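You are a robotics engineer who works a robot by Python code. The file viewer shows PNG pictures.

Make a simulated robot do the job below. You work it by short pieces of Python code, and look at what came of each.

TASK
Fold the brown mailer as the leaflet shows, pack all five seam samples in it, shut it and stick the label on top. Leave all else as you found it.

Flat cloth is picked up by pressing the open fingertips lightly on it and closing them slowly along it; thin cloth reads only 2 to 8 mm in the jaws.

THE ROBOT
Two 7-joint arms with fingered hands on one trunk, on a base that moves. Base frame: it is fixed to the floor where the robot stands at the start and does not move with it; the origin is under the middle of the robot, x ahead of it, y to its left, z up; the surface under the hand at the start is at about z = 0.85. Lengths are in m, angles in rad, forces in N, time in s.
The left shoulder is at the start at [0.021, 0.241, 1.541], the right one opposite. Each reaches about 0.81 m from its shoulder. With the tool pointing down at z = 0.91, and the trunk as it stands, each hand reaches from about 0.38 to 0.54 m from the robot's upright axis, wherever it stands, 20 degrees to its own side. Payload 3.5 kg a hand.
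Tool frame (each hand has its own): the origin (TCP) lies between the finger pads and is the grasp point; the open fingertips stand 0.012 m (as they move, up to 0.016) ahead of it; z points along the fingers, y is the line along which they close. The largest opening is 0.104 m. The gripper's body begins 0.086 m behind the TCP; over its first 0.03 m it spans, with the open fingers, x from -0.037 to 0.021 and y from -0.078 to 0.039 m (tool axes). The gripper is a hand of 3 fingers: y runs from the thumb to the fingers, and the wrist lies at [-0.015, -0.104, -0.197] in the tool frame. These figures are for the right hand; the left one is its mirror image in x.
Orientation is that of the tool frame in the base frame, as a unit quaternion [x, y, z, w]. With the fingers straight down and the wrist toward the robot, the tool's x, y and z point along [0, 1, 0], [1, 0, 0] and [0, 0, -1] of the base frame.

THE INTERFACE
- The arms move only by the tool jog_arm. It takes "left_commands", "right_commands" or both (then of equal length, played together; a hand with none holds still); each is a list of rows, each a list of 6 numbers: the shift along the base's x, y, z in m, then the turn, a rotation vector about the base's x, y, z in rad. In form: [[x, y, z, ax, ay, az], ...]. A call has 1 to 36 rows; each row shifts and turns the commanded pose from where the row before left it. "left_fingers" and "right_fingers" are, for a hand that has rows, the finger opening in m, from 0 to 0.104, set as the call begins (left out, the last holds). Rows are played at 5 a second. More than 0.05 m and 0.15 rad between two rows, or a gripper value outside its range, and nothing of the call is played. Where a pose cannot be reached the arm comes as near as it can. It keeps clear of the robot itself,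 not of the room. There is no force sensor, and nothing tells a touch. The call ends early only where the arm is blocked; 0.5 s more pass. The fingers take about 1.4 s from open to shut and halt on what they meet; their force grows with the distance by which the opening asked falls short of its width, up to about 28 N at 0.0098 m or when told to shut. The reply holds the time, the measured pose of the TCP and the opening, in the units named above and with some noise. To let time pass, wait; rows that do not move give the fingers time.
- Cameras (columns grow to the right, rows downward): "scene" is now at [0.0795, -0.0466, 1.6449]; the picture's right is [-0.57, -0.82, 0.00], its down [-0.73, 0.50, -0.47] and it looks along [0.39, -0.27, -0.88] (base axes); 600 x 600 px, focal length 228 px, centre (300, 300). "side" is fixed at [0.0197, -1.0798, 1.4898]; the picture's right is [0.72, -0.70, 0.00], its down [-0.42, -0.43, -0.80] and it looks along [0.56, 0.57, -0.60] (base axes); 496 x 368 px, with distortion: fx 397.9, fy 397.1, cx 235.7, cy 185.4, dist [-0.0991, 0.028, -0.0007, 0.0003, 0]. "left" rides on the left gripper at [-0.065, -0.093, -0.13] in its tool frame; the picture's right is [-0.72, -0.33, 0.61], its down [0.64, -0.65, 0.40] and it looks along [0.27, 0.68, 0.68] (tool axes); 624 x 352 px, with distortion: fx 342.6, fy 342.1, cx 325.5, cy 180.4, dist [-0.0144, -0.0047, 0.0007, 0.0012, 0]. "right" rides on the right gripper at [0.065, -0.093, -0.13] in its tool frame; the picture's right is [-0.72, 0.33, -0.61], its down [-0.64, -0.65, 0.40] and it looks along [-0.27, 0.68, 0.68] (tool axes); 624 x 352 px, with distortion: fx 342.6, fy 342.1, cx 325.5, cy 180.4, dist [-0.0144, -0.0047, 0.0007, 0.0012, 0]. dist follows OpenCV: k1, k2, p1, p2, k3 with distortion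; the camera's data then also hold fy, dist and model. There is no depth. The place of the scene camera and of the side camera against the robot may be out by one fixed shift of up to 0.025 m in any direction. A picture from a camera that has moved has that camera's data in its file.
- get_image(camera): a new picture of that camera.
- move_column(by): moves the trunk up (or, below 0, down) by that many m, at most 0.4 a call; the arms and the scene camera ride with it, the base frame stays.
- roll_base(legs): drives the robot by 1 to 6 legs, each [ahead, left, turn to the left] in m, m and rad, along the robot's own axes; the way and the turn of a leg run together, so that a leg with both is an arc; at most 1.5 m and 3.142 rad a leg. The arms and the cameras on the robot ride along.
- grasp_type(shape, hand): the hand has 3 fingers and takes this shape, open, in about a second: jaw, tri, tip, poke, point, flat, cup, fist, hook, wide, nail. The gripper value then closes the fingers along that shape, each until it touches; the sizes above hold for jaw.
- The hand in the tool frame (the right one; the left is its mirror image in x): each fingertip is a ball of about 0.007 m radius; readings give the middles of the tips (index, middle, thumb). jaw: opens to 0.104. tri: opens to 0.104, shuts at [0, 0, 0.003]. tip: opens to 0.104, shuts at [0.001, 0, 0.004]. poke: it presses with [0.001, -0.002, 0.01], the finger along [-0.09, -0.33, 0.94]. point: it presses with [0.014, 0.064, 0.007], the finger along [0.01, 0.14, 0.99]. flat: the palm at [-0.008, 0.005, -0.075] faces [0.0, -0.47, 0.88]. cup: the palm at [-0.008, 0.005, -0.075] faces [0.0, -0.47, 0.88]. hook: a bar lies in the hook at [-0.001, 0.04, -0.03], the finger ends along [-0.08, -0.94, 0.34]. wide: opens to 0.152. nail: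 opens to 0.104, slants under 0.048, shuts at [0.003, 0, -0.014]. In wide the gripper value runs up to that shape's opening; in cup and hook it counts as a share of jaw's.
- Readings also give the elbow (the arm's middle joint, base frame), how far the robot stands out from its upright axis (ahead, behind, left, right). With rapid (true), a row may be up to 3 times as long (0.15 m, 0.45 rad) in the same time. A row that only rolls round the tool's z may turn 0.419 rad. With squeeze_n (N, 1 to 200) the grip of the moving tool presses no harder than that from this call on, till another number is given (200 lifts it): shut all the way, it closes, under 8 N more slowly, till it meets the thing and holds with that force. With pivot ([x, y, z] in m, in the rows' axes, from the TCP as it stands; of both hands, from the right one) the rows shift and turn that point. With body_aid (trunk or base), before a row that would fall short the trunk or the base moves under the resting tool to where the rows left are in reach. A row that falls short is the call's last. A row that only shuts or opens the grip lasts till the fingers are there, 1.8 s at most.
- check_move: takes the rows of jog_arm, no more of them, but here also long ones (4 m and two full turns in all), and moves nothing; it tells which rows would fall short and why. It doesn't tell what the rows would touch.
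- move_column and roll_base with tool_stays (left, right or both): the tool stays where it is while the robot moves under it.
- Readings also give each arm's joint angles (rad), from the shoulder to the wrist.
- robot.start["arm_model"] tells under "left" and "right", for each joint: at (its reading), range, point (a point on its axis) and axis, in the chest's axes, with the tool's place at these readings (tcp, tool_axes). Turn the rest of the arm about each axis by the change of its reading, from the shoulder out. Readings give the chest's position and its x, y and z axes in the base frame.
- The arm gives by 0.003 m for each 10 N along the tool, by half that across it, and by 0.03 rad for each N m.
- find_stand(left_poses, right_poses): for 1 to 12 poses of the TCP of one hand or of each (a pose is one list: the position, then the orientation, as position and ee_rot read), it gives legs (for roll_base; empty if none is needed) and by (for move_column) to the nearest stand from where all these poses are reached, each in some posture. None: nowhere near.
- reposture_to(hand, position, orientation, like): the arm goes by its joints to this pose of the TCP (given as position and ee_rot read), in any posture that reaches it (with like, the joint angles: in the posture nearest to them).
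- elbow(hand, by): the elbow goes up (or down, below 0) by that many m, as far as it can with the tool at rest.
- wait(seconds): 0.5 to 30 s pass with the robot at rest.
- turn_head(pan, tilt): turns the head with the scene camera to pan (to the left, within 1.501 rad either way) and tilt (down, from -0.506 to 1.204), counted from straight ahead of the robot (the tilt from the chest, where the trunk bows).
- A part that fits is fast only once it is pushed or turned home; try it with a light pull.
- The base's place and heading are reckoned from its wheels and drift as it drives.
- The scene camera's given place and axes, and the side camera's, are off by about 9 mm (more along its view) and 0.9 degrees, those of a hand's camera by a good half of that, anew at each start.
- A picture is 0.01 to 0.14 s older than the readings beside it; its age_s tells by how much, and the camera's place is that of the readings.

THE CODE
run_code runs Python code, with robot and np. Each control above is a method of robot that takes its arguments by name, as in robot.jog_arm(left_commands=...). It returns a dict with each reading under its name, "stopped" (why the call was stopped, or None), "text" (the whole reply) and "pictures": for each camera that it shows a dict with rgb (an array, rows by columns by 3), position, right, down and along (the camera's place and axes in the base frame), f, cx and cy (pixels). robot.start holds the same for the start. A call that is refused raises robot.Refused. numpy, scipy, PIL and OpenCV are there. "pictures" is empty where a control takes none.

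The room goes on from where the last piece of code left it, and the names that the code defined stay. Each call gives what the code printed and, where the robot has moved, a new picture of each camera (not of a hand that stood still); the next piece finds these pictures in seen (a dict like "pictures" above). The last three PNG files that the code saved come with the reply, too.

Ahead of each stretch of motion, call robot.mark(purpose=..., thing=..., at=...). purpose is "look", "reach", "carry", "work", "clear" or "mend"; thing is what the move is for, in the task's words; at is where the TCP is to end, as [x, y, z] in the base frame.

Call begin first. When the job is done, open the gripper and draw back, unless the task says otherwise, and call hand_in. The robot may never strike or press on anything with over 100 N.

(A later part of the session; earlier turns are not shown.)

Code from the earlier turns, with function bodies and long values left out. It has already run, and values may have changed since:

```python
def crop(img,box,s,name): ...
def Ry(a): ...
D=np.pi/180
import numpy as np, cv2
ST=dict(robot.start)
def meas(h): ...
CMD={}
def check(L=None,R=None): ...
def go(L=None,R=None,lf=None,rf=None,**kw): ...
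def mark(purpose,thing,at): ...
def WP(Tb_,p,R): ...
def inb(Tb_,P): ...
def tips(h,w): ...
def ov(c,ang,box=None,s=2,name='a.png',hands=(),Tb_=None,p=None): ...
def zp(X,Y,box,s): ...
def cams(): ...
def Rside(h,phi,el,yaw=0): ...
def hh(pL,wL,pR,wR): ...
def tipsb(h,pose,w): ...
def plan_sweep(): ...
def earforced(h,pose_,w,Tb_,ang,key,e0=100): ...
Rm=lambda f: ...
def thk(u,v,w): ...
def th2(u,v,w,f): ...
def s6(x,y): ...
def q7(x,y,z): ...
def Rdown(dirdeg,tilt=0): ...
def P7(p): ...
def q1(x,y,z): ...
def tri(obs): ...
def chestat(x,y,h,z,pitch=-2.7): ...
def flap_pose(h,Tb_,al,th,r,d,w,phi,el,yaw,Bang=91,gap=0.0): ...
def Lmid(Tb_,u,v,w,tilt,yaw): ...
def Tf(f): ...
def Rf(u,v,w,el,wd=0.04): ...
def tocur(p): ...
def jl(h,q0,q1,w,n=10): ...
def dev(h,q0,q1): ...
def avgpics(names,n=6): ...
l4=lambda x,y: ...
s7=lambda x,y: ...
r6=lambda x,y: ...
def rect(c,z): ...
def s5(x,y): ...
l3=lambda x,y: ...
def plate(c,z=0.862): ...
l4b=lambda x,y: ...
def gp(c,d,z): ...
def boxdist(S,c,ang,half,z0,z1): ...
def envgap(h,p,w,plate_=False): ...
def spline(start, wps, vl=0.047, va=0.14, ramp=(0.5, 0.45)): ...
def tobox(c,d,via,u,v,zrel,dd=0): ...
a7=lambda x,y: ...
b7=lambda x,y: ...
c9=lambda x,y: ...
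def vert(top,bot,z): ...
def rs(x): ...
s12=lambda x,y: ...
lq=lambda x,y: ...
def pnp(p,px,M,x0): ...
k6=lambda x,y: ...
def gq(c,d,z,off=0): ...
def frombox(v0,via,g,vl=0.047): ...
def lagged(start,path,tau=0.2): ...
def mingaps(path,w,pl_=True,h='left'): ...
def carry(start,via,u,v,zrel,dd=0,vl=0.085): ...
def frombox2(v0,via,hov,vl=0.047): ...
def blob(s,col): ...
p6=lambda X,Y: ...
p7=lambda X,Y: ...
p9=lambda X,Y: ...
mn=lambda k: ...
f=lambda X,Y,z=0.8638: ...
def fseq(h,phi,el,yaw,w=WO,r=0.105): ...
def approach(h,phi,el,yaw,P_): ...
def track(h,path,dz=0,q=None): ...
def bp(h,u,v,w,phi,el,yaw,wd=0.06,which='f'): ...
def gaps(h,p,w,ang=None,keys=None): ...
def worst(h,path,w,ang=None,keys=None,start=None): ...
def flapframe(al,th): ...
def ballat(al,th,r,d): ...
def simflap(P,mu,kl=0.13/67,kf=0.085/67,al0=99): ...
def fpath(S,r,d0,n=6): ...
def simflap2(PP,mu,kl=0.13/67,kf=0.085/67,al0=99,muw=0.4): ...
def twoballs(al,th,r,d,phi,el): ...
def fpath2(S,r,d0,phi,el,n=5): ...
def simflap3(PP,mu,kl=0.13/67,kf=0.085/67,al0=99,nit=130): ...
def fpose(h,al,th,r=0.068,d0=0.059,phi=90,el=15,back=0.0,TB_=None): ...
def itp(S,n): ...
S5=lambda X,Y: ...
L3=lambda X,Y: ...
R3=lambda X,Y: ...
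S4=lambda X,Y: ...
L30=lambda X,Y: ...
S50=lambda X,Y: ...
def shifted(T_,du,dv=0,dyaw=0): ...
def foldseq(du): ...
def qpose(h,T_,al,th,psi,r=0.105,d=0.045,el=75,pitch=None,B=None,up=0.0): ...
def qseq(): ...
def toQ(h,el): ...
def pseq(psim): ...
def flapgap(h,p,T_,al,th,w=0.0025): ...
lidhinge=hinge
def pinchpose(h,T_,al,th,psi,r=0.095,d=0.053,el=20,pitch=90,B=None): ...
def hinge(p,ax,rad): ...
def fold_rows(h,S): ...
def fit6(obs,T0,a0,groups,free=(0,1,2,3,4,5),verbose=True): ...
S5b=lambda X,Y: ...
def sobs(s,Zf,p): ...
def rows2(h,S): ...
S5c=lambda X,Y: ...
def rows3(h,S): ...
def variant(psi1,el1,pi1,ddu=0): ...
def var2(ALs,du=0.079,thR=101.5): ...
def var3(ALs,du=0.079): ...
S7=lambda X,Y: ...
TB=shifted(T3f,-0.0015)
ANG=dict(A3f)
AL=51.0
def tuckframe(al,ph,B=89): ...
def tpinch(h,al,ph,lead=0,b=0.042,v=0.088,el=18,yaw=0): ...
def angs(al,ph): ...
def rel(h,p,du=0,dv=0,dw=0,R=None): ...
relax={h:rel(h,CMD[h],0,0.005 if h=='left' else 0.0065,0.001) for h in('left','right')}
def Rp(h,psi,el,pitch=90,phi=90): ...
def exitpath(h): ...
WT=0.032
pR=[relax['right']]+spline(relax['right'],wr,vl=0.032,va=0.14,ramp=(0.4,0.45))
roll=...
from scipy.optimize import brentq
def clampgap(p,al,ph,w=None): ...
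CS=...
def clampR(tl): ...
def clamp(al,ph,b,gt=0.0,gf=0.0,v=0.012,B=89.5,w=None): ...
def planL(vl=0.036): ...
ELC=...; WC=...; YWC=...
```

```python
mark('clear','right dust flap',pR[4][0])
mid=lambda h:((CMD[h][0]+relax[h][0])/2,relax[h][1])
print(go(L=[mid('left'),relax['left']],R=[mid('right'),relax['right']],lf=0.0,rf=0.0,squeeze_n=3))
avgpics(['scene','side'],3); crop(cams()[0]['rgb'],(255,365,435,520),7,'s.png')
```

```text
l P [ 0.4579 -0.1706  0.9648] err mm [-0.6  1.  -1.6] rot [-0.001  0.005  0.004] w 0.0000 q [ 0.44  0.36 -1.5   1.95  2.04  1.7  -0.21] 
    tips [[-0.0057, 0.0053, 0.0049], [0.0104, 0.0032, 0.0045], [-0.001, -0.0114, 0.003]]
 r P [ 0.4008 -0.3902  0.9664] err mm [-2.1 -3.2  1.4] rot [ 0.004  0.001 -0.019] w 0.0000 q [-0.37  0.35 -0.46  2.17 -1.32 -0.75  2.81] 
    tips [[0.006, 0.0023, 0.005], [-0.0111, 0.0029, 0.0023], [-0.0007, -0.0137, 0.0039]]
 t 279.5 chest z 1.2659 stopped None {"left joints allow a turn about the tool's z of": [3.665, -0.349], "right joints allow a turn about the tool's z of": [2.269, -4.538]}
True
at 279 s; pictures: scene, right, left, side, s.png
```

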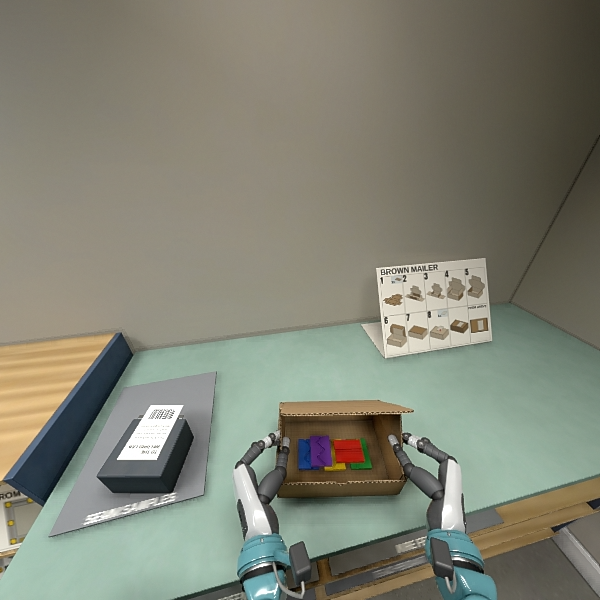

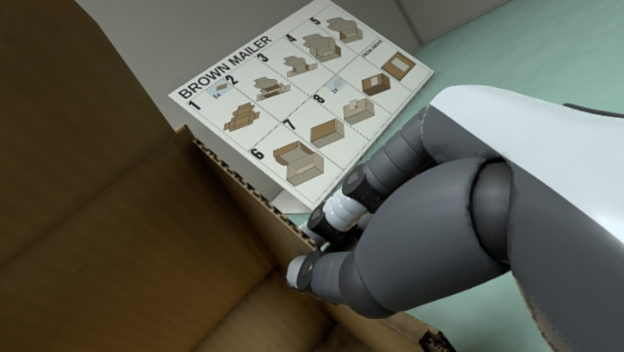

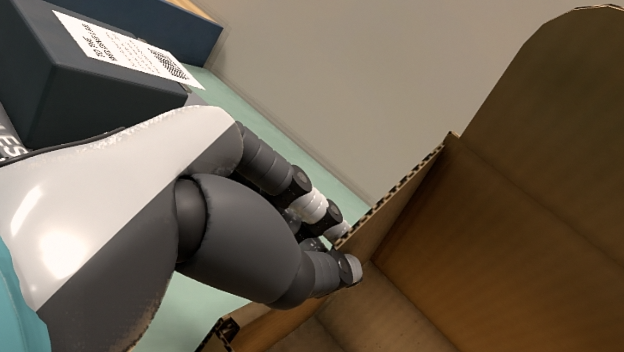

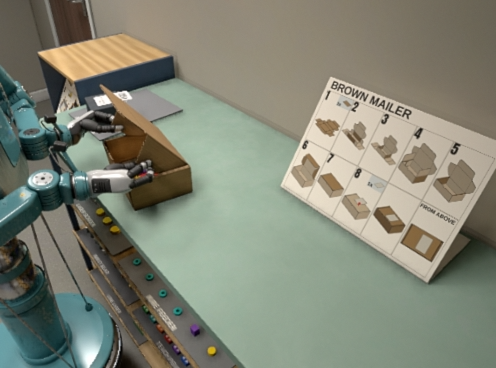

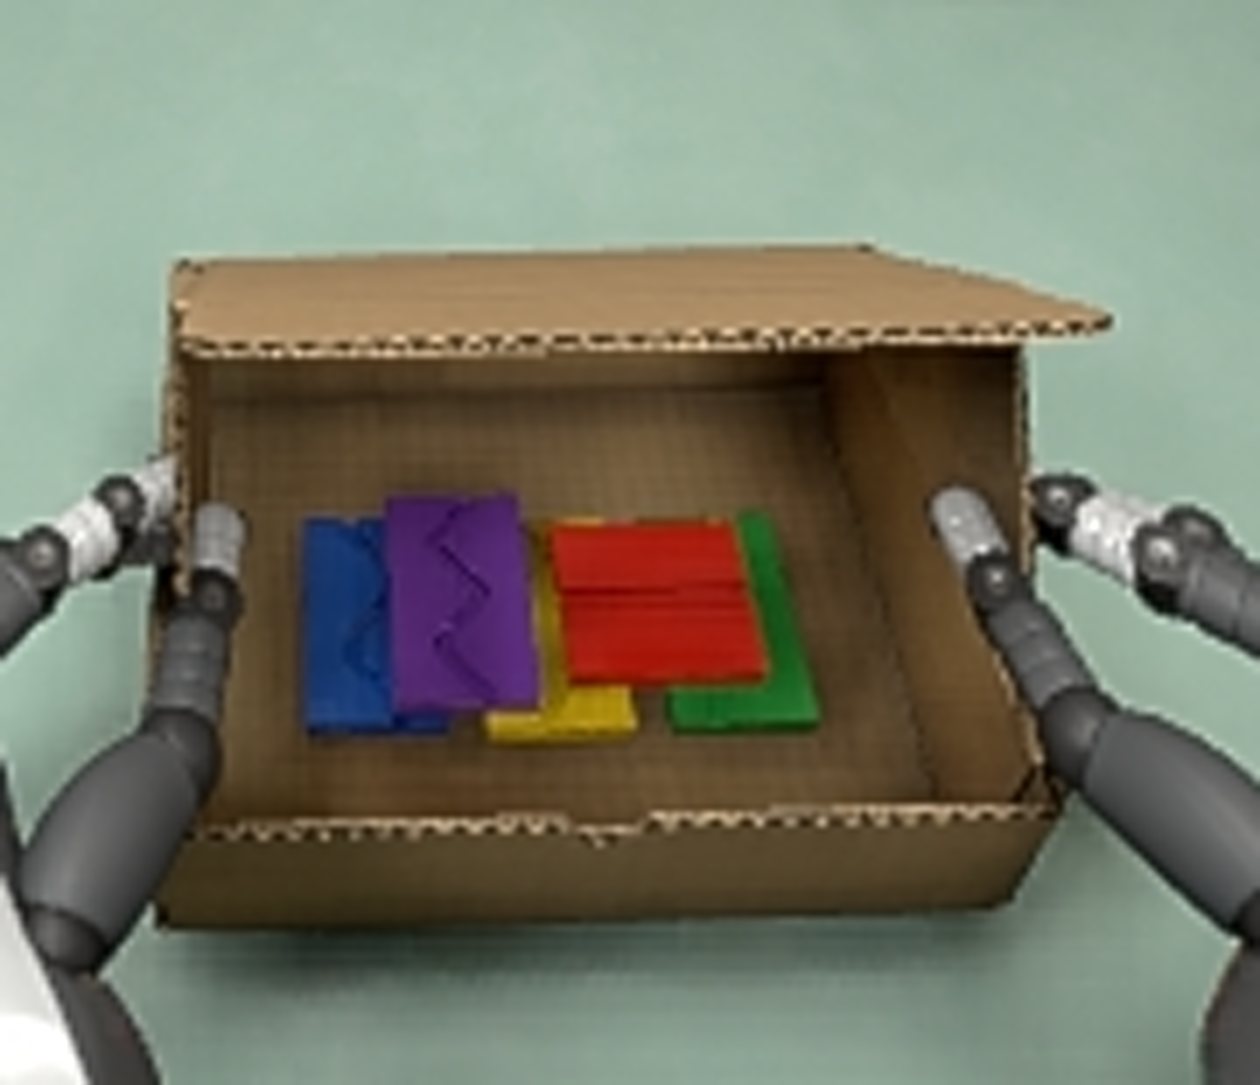

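```python
if check(R=pR):
    mark('reach','tuck flap of the mailer lid',pR[-1][0])
    print(go(R=pR,rf=WT,squeeze_n=20))
    avgpics(['scene','left','right','side'],3); KEEP21=[dict(x) for x in cams()]
    ov('scene',ANG,(255,365,455,520),6,'o.png',('left','right'),TB); ov('right',ANG,(0,0,624,352),2,'or.png',('right',),TB)
```

```text
check(14 rows/1): every row is in reach
 r P [ 0.3957 -0.3629  1.0834] err mm [ 0.8  0.4 -0.3] rot [-0.     0.007 -0.004] w 0.0332 q [-0.    0.85 -0.14  2.02 -0.72  0.67  2.46] 
    tips [[0.0058, 0.0231, 0.0042], [-0.0115, 0.0226, 0.0047], [-0.0003, -0.024, 0.003]]
 t 283.8 chest z 1.2651 stopped None {"right joints allow a turn about the tool's z of": [0.524, -5.934]}
True
at 284 s; pictures: scene, right, side, o.png, or.png
```

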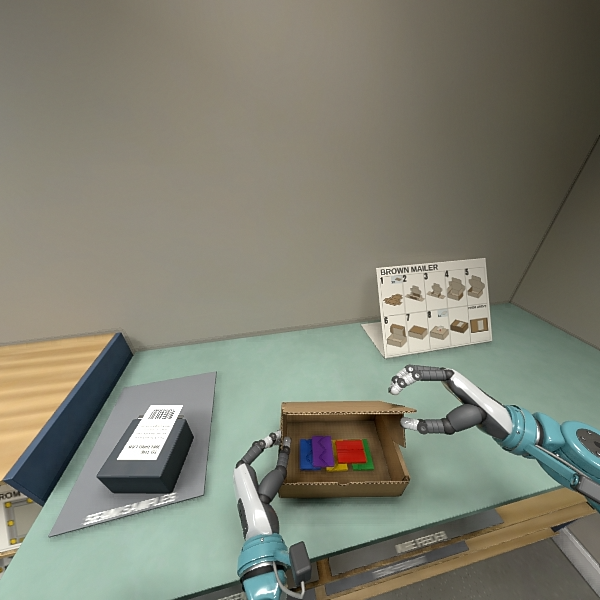

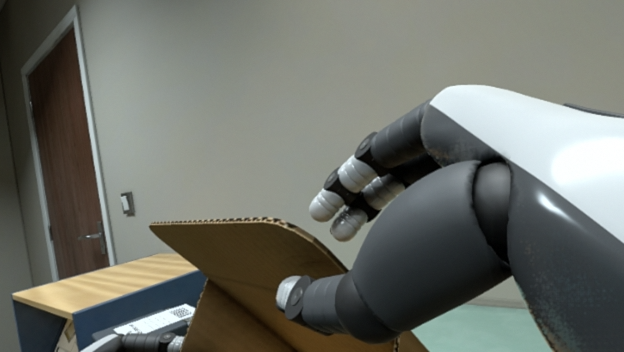

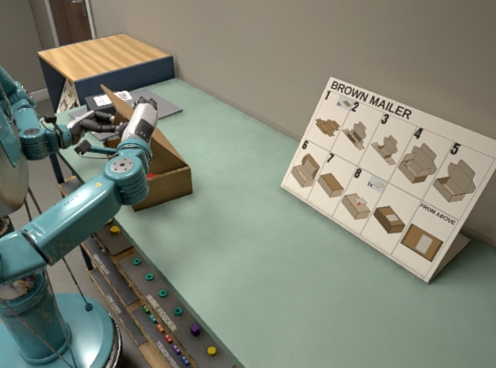

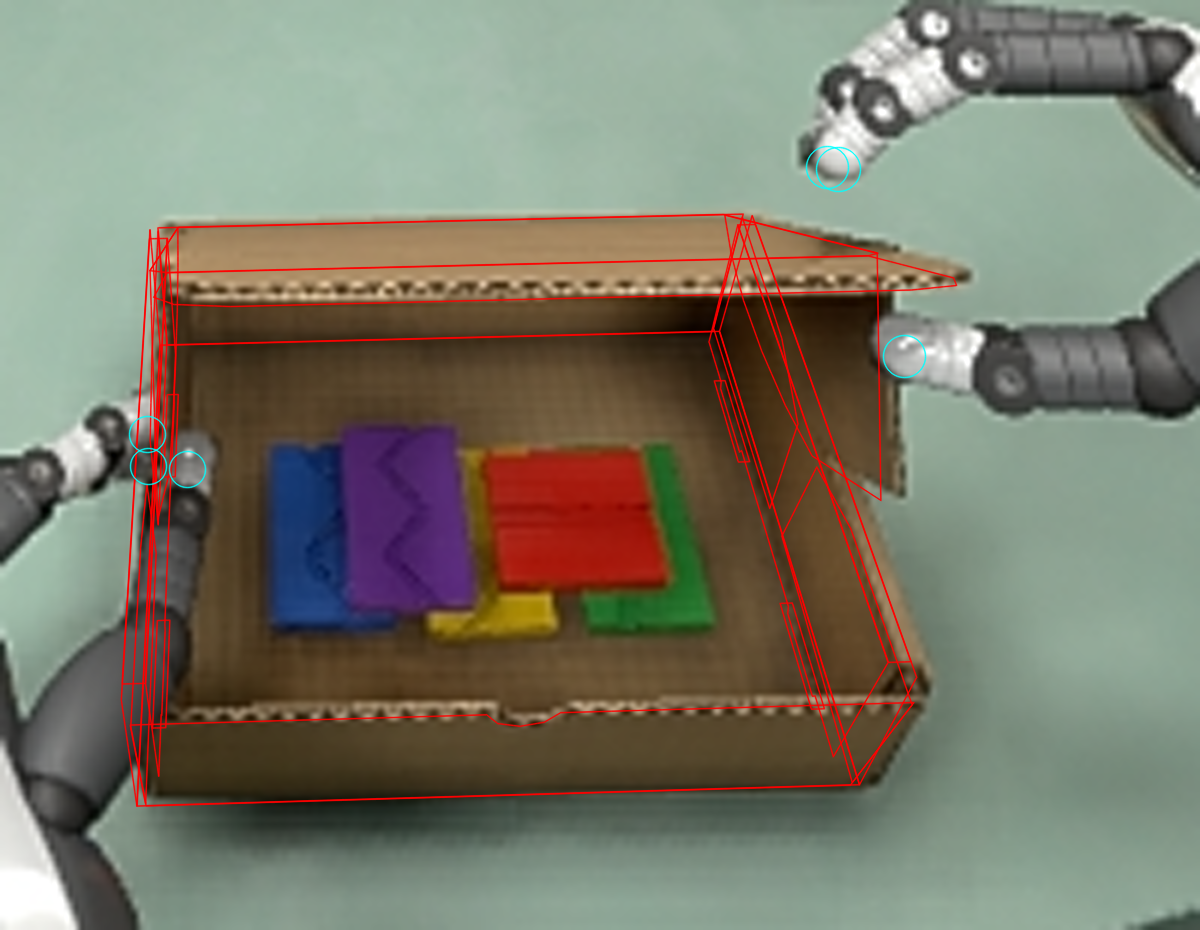

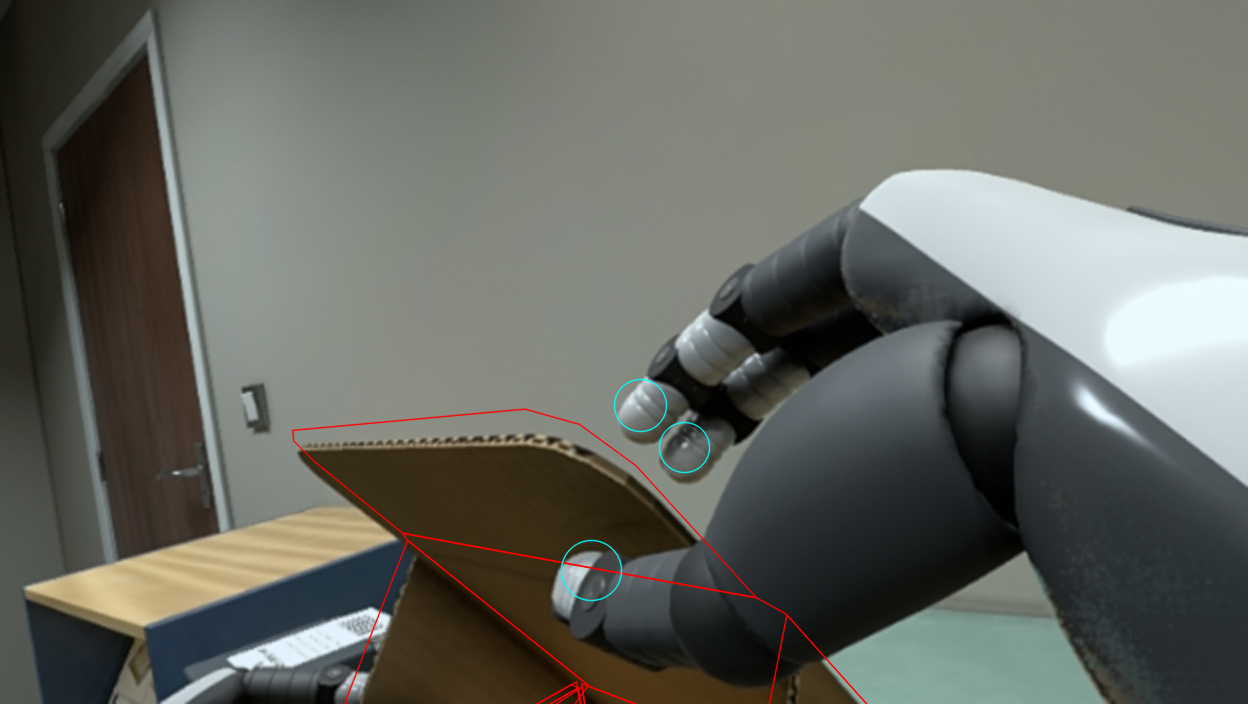

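```python
TB=shifted(TB,0.0005,-0.0045)
g=tpinch('right',AL,0)
print(go(R=[g],rf=0.0,squeeze_n=20))
avgpics(['scene','right'],2); ov('scene',ANG,(255,365,455,520),6,'o.png',('left','right'),TB)
```

```text
r P [ 0.3951 -0.3668  1.0846] err mm [0.9 1.  0.9] rot [-0.     0.007 -0.004] w 0.0202 q [-0.01  0.85 -0.12  2.01 -0.71  0.68  2.45] 
    tips [[0.0058, 0.0178, 0.0044], [-0.0115, 0.0162, 0.0032], [-0.0007, -0.0186, 0.0029]]
 t 284.4 chest z 1.2651 stopped None {"right joints allow a turn about the tool's z of": [0.524, -5.934]}
True
at 285 s; pictures: scene, right, side, o.png
```

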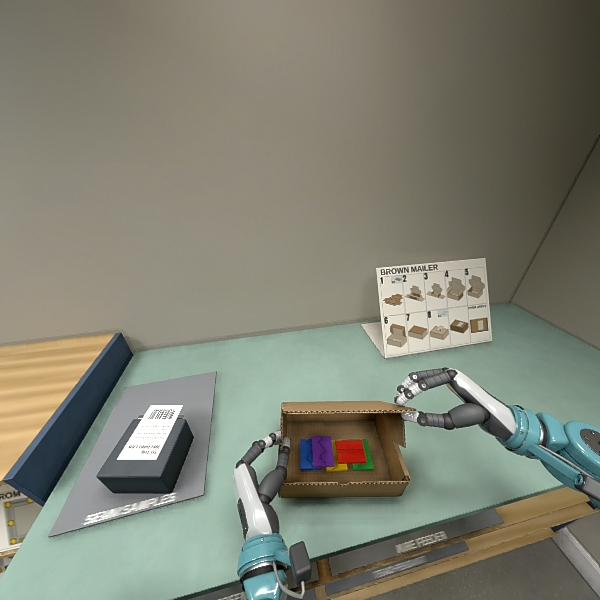

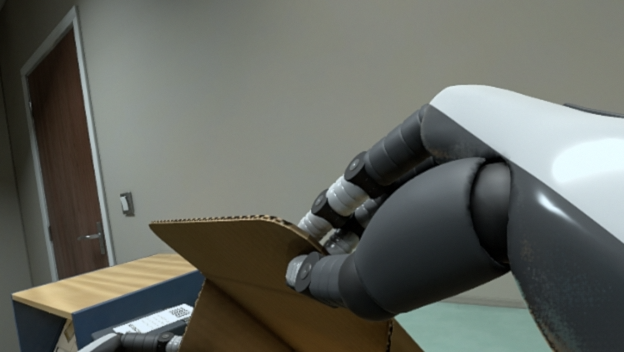

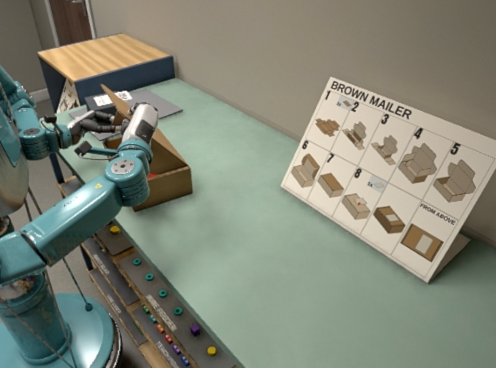

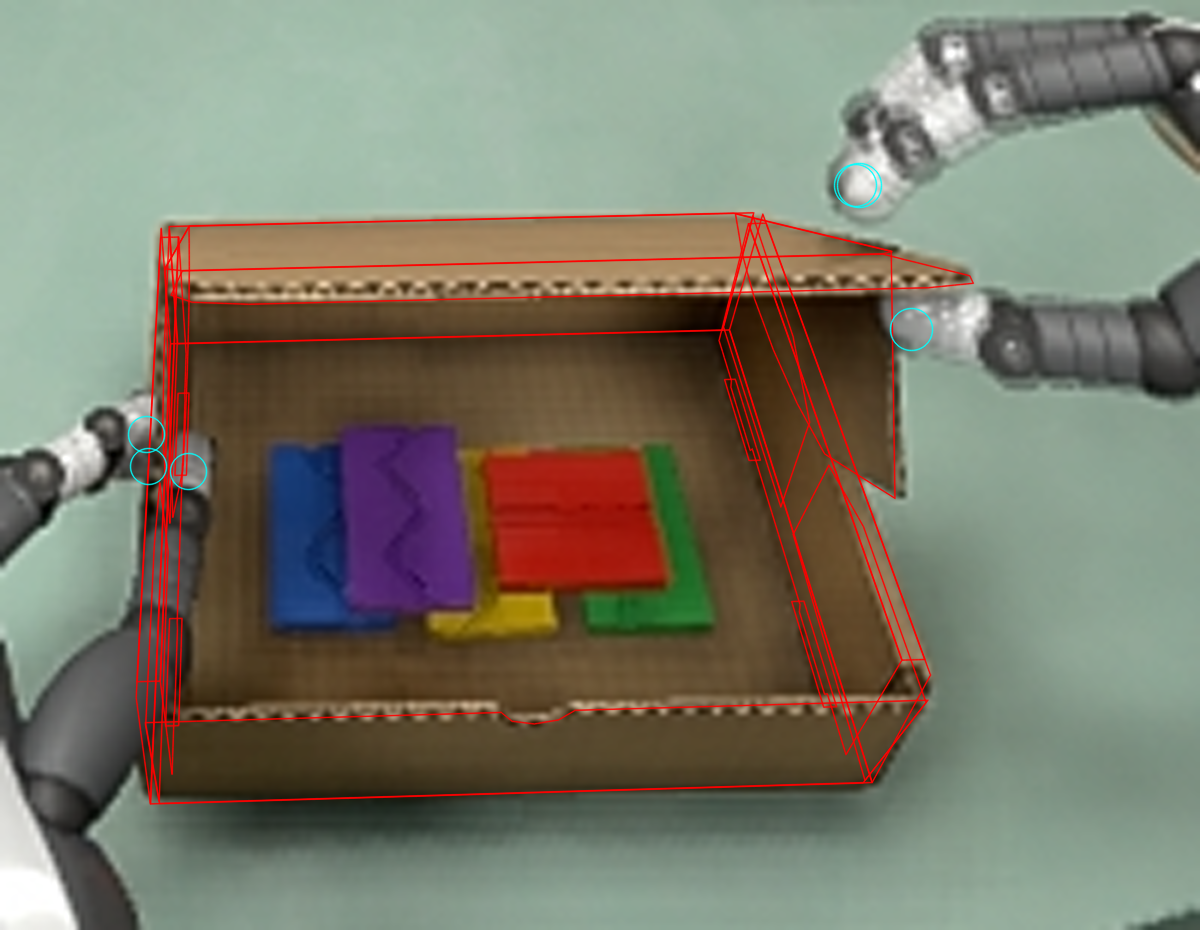

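```python
print(go(R=[g],rf=0.0,squeeze_n=20))
avgpics(['scene','right'],2); ov('scene',ANG,(255,365,455,520),6,'o.png',('left','right'),TB)
roll=[tpinch('right',AL,ph,ld) for ph,ld in [(1,4),(6,7),(14,7),(22,7),(30,7),(38,7),(46,7),(54,6),(62,5),(70,4),(75,3)]]
print(check(R=roll))
```

```text
r P [ 0.3953 -0.3665  1.0844] err mm [1.1 1.3 0.7] rot [ 0.001  0.006 -0.004] w 0.0026 q [-0.01  0.85 -0.12  2.01 -0.71  0.68  2.45] 
    tips [[0.0061, 0.0045, 0.0037], [-0.0098, 0.0038, 0.0019], [0.0006, -0.0087, 0.0028]]
 t 285.7 chest z 1.2651 stopped None {"right joints allow a turn about the tool's z of": [0.524, -5.934]}
True
check(11 rows/1): every row is in reach
True
at 286 s; pictures: scene, side, o.png
```

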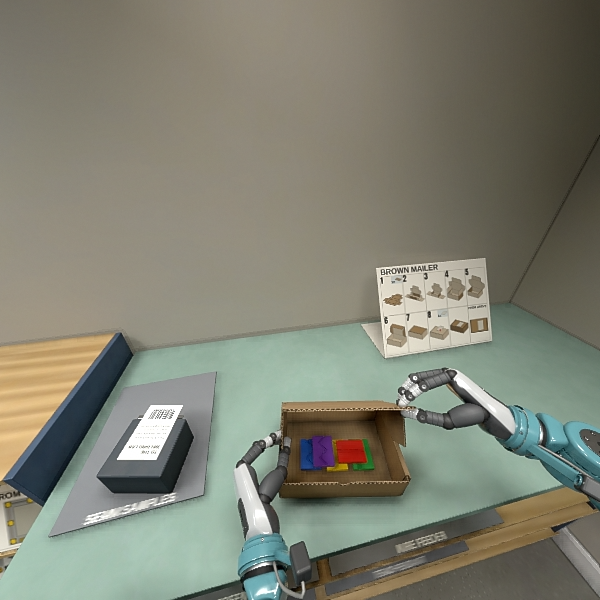

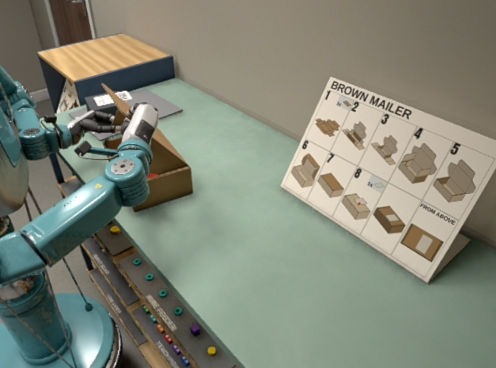

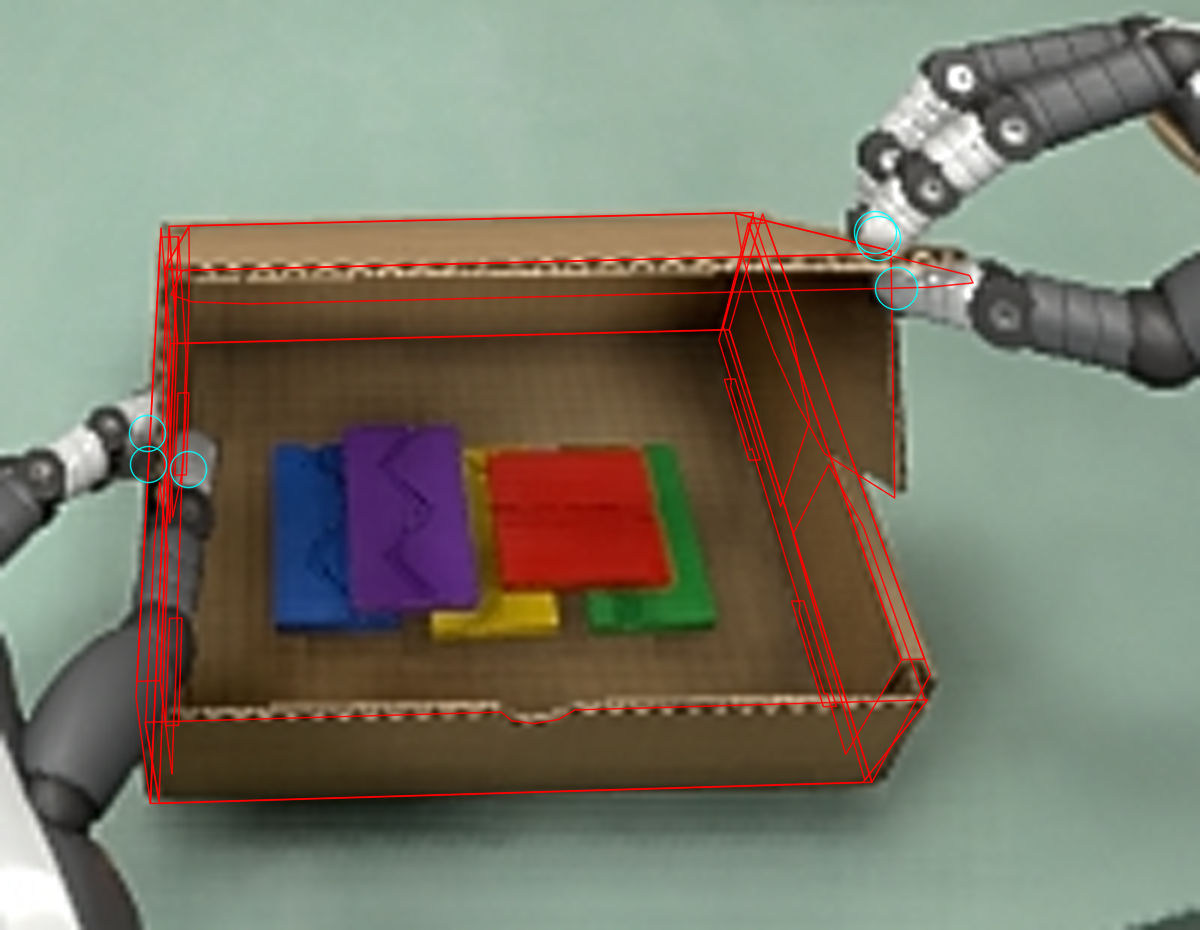

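```python
ALr=50.3
roll=[tpinch('right',ALr,ph,ld) for ph,ld in [(1,4),(6,7),(14,7),(22,7),(30,7),(38,7),(44,7),(50,6),(58,6),(66,5),(73,4),(76,3)]]
mark('work','tuck flap of the mailer lid',roll[-1][0])
print(go(R=roll[:7]))
avgpics(['scene','left','right','side'],2); ov('scene',angs(ALr,44),(255,365,455,520),6,'o.png',('left','right'),TB); crop(cams()[3]['rgb'],(70,65,210,225),6,'sd.png')
```

```text
r P [ 0.375  -0.3632  1.0592] err mm [-0.7 -0.4  3.6] rot [ 0.012  0.    -0.003] w 0.0016 q [ 0.22  0.55 -0.09  1.6  -0.68  1.46  1.64] 
    tips [[0.001, 0.0077, 0.0049], [-0.0114, 0.0025, 0.0018], [0.0039, -0.007, 0.0025]]
 t 287.5 chest z 1.2653 stopped None {"right joints allow a turn about the tool's z of": [1.571, -4.887]}
True
at 288 s; pictures: scene, right, side, o.png, sd.png
```

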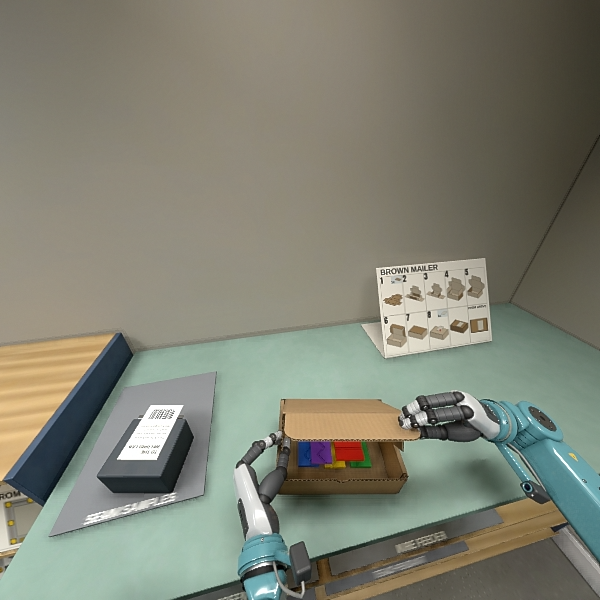

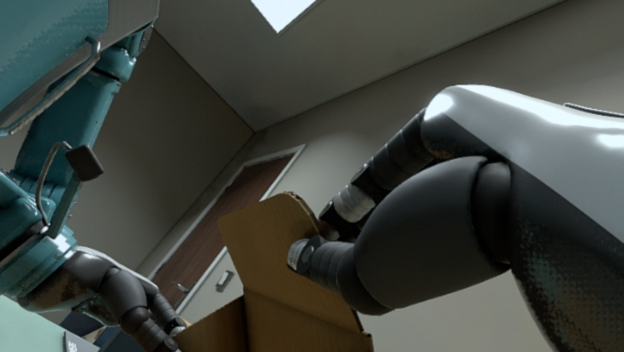

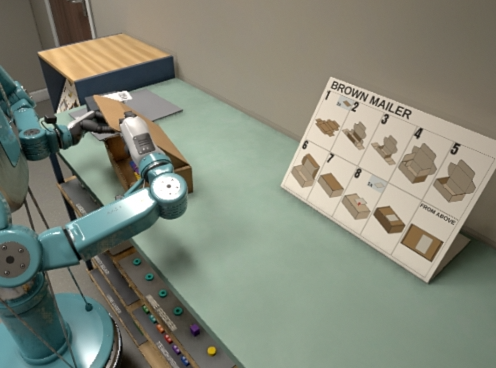

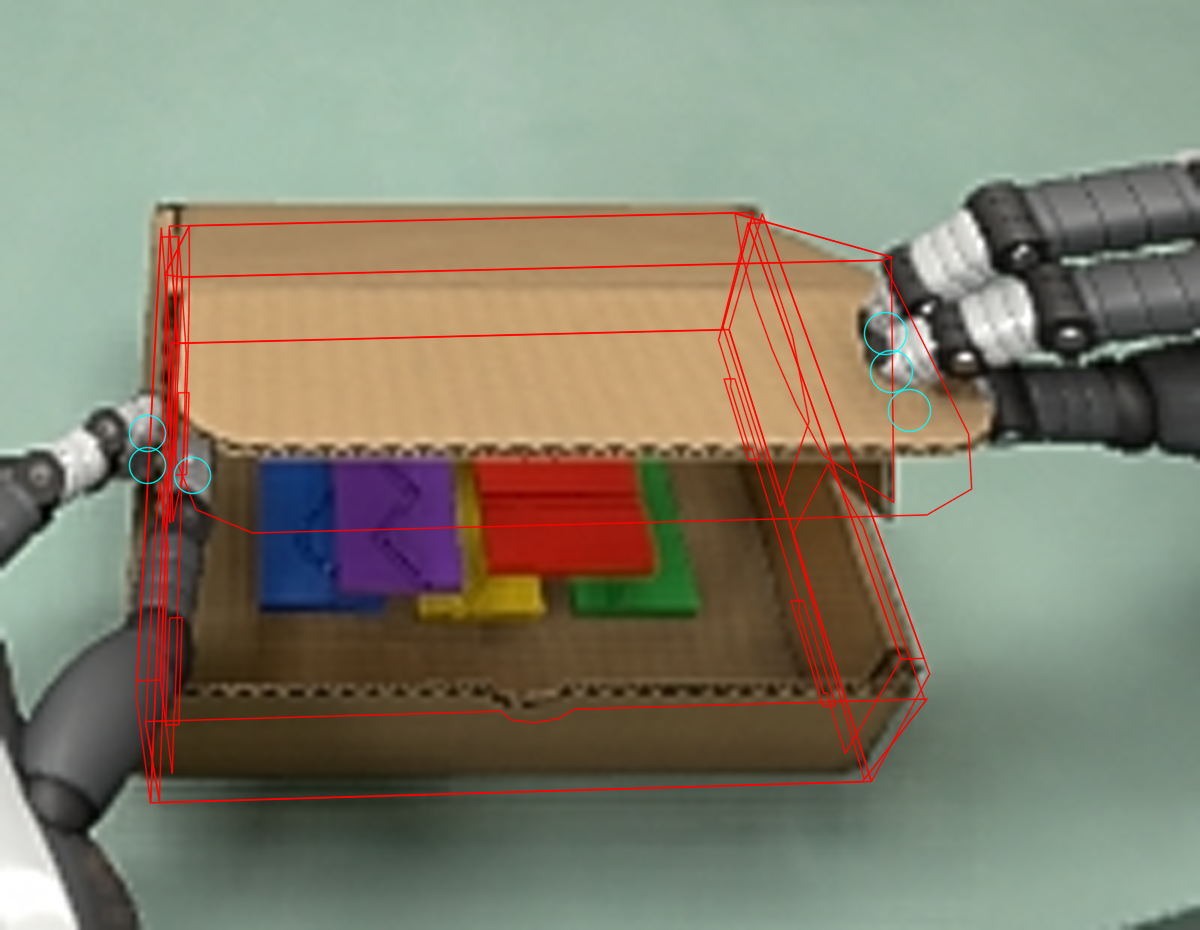

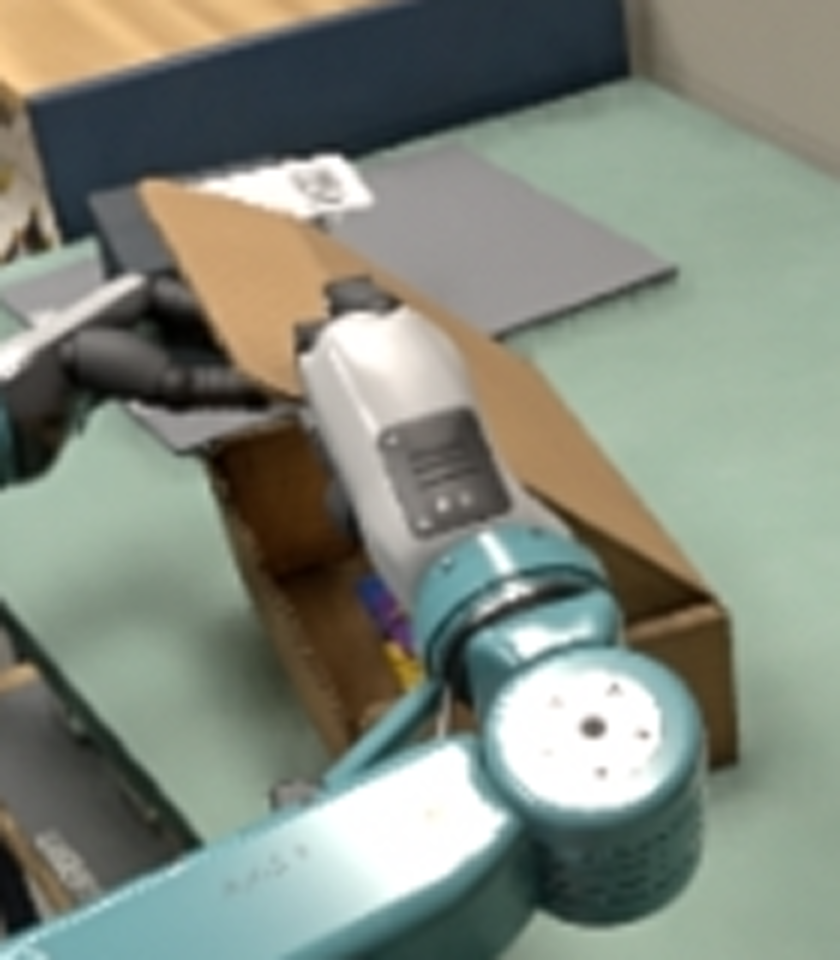

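```python
KEEP22=[dict(x) for x in cams()]; crop(KEEP22[0]['rgb'],(255,380,455,520),6,'s.png'); crop(KEEP22[1]['rgb'],(150,0,624,352),2.6,'l.png'); crop(KEEP22[2]['rgb'],(130,150,430,352),4,'r.png')
```

```text
at 288 s; pictures: s.png, l.png, r.png
```

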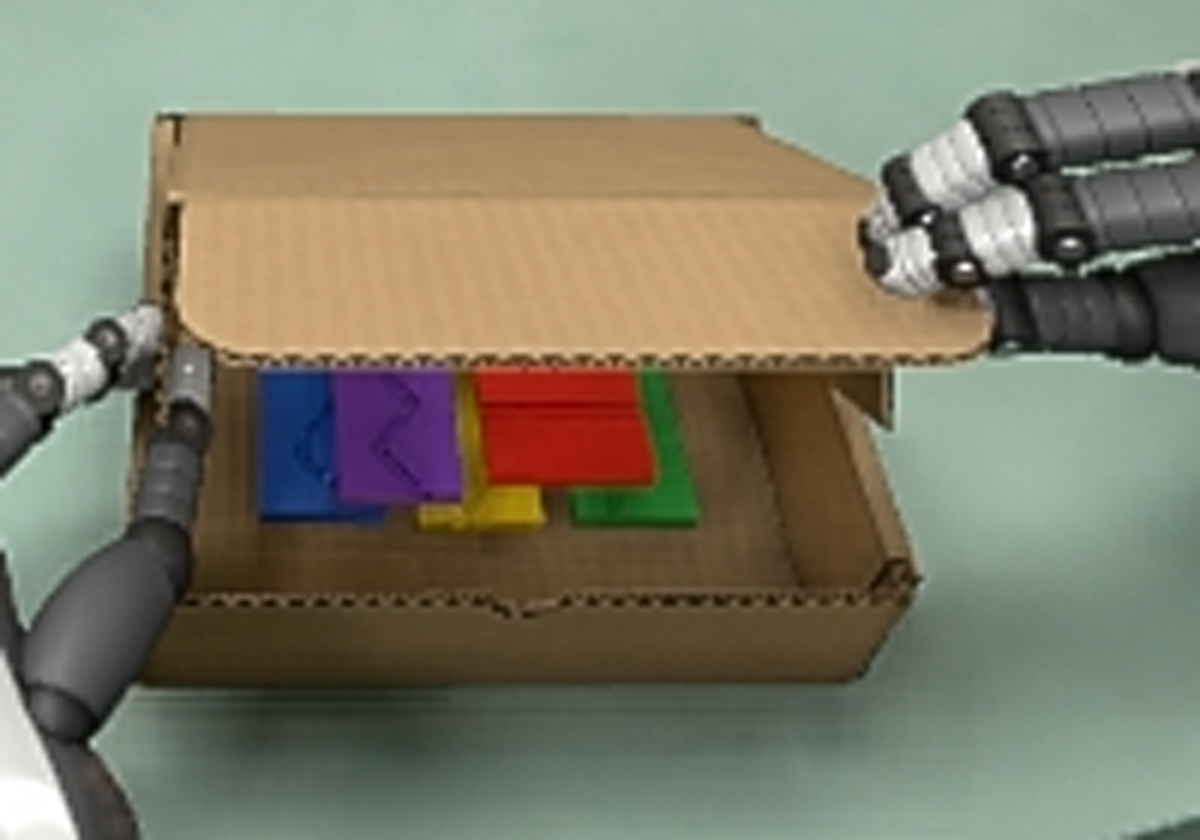

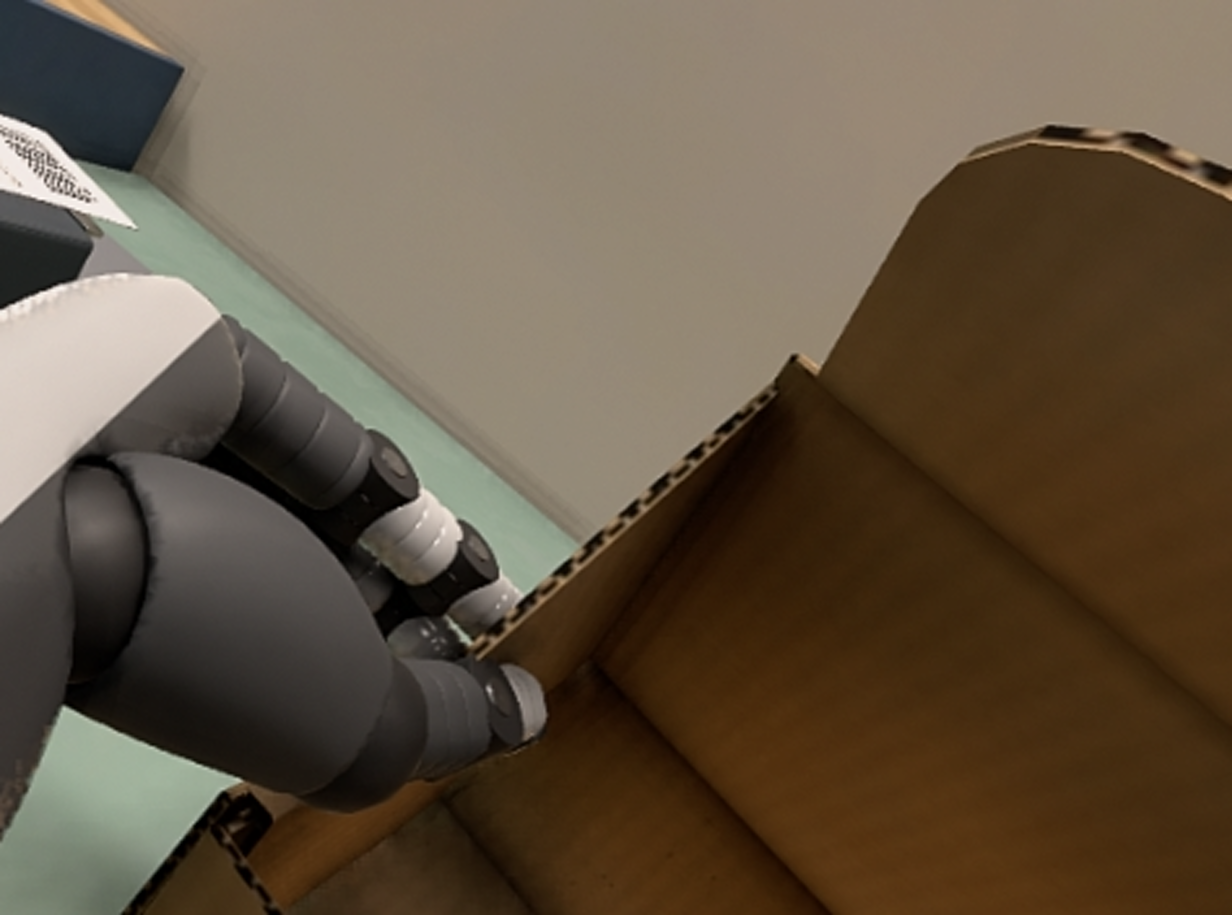

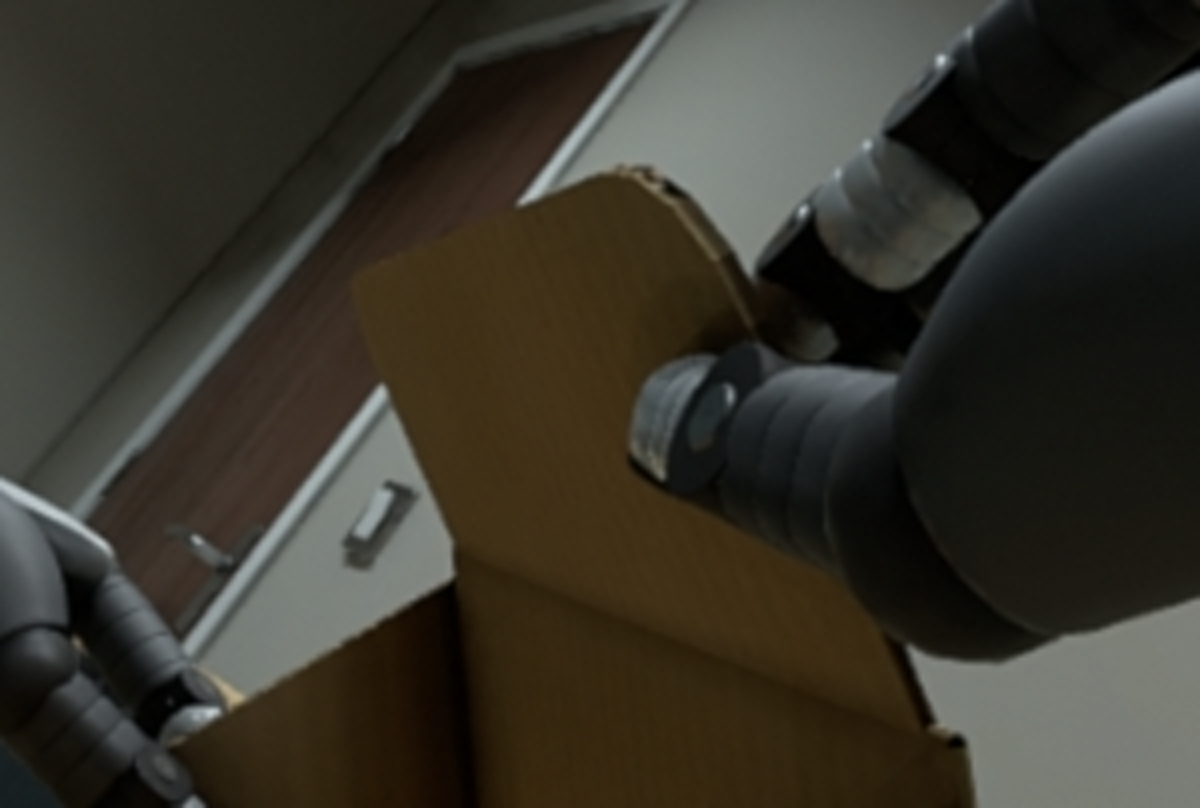

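```python
s,l,r_,_=KEEP22; S6=lambda X,Y:zp(X,Y,(255,380),6)
TIP=((0.3755,0.08,-0.00125),(0.3755,-0.08,-0.00125)); CRE=((0.3075,0.08,-0.0025),(0.3075,-0.08,-0.0025)); FT=((-0.156,0.1,-0.001),(-0.156,-0.1,-0.001)); FB=((-0.0775,0.1,-0.0025),(-0.0775,-0.1,-0.0025))
ob4=[(s,S6(160,117),'B',(0.156,0.1195,-0.0025)),(s,S6(757,118),'B',(0.156,-0.1195,-0.0025)),(s,S6(260,361),'tuck',TIP),(s,S6(920,360),'tuck',TIP),(s,S6(184,197),'lid',(0.3075,0.103,-0.0025)),(s,S6(850,196),'lid',CRE),
(s,S6(200,602),'F',FT),(s,S6(860,601),'F',FT),(s,S6(526,613),'F',(-0.148,0)),(s,S6(170,685),'F',FB),(s,S6(856,679),'F',(-0.0775,-0.119,-0.0025)),(s,S6(889,428),'dR',(0.276,-0.1775))]
A0=angs(48,25)
_=fit6(ob4,TB,A0,['lid','tuck'])
T4,A4=fit6(ob4,TB,A0,['lid','tuck'],free=(0,1,5)); print('alpha',180-A4['B']-A4['lid'])
ov('left',A4,(150,0,624,352),2.6,'ol.png',('left','right'),T4); ov('right',A4,(130,150,430,352),4,'or.png',('right',),T4)
for t in ST['right_fingertips']:
    p=inb(T4,meas('right')[0]+meas('right')[1]@np.array(t)); o,tt,n,er,nl=tuckframe(180-A4['B']-A4['lid'],A4['tuck']); print('b %.4f n %.4f v %.4f'%((p-o)@tt,(p-o)@n,p[1]))
```

```text
du dv dw(mm) roll pitch yaw [ 7.4  0.9 -1.6  0.8 -1.5 -0.7] {'lid': 43.8, 'tuck': 18.8} res [1.2 1.4 0.2 0.2 0.7 0.1 0.9 0.4 0.2 0.6 1.  1.5]
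du dv dw(mm) roll pitch yaw [ 5.2  0.1  0.   0.   0.  -1. ] {'lid': 45.1, 'tuck': 19.0} res [1.1 1.5 0.2 0.3 0.5 0.3 0.4 0.1 0.8 0.9 2.1 1.9]
alpha 45.885779609631655
b 0.0461 n 0.0059 v -0.0855
b 0.0331 n 0.0080 v -0.0898
b 0.0424 n -0.0073 v -0.0922
at 288 s; pictures: ol.png, or.png
```

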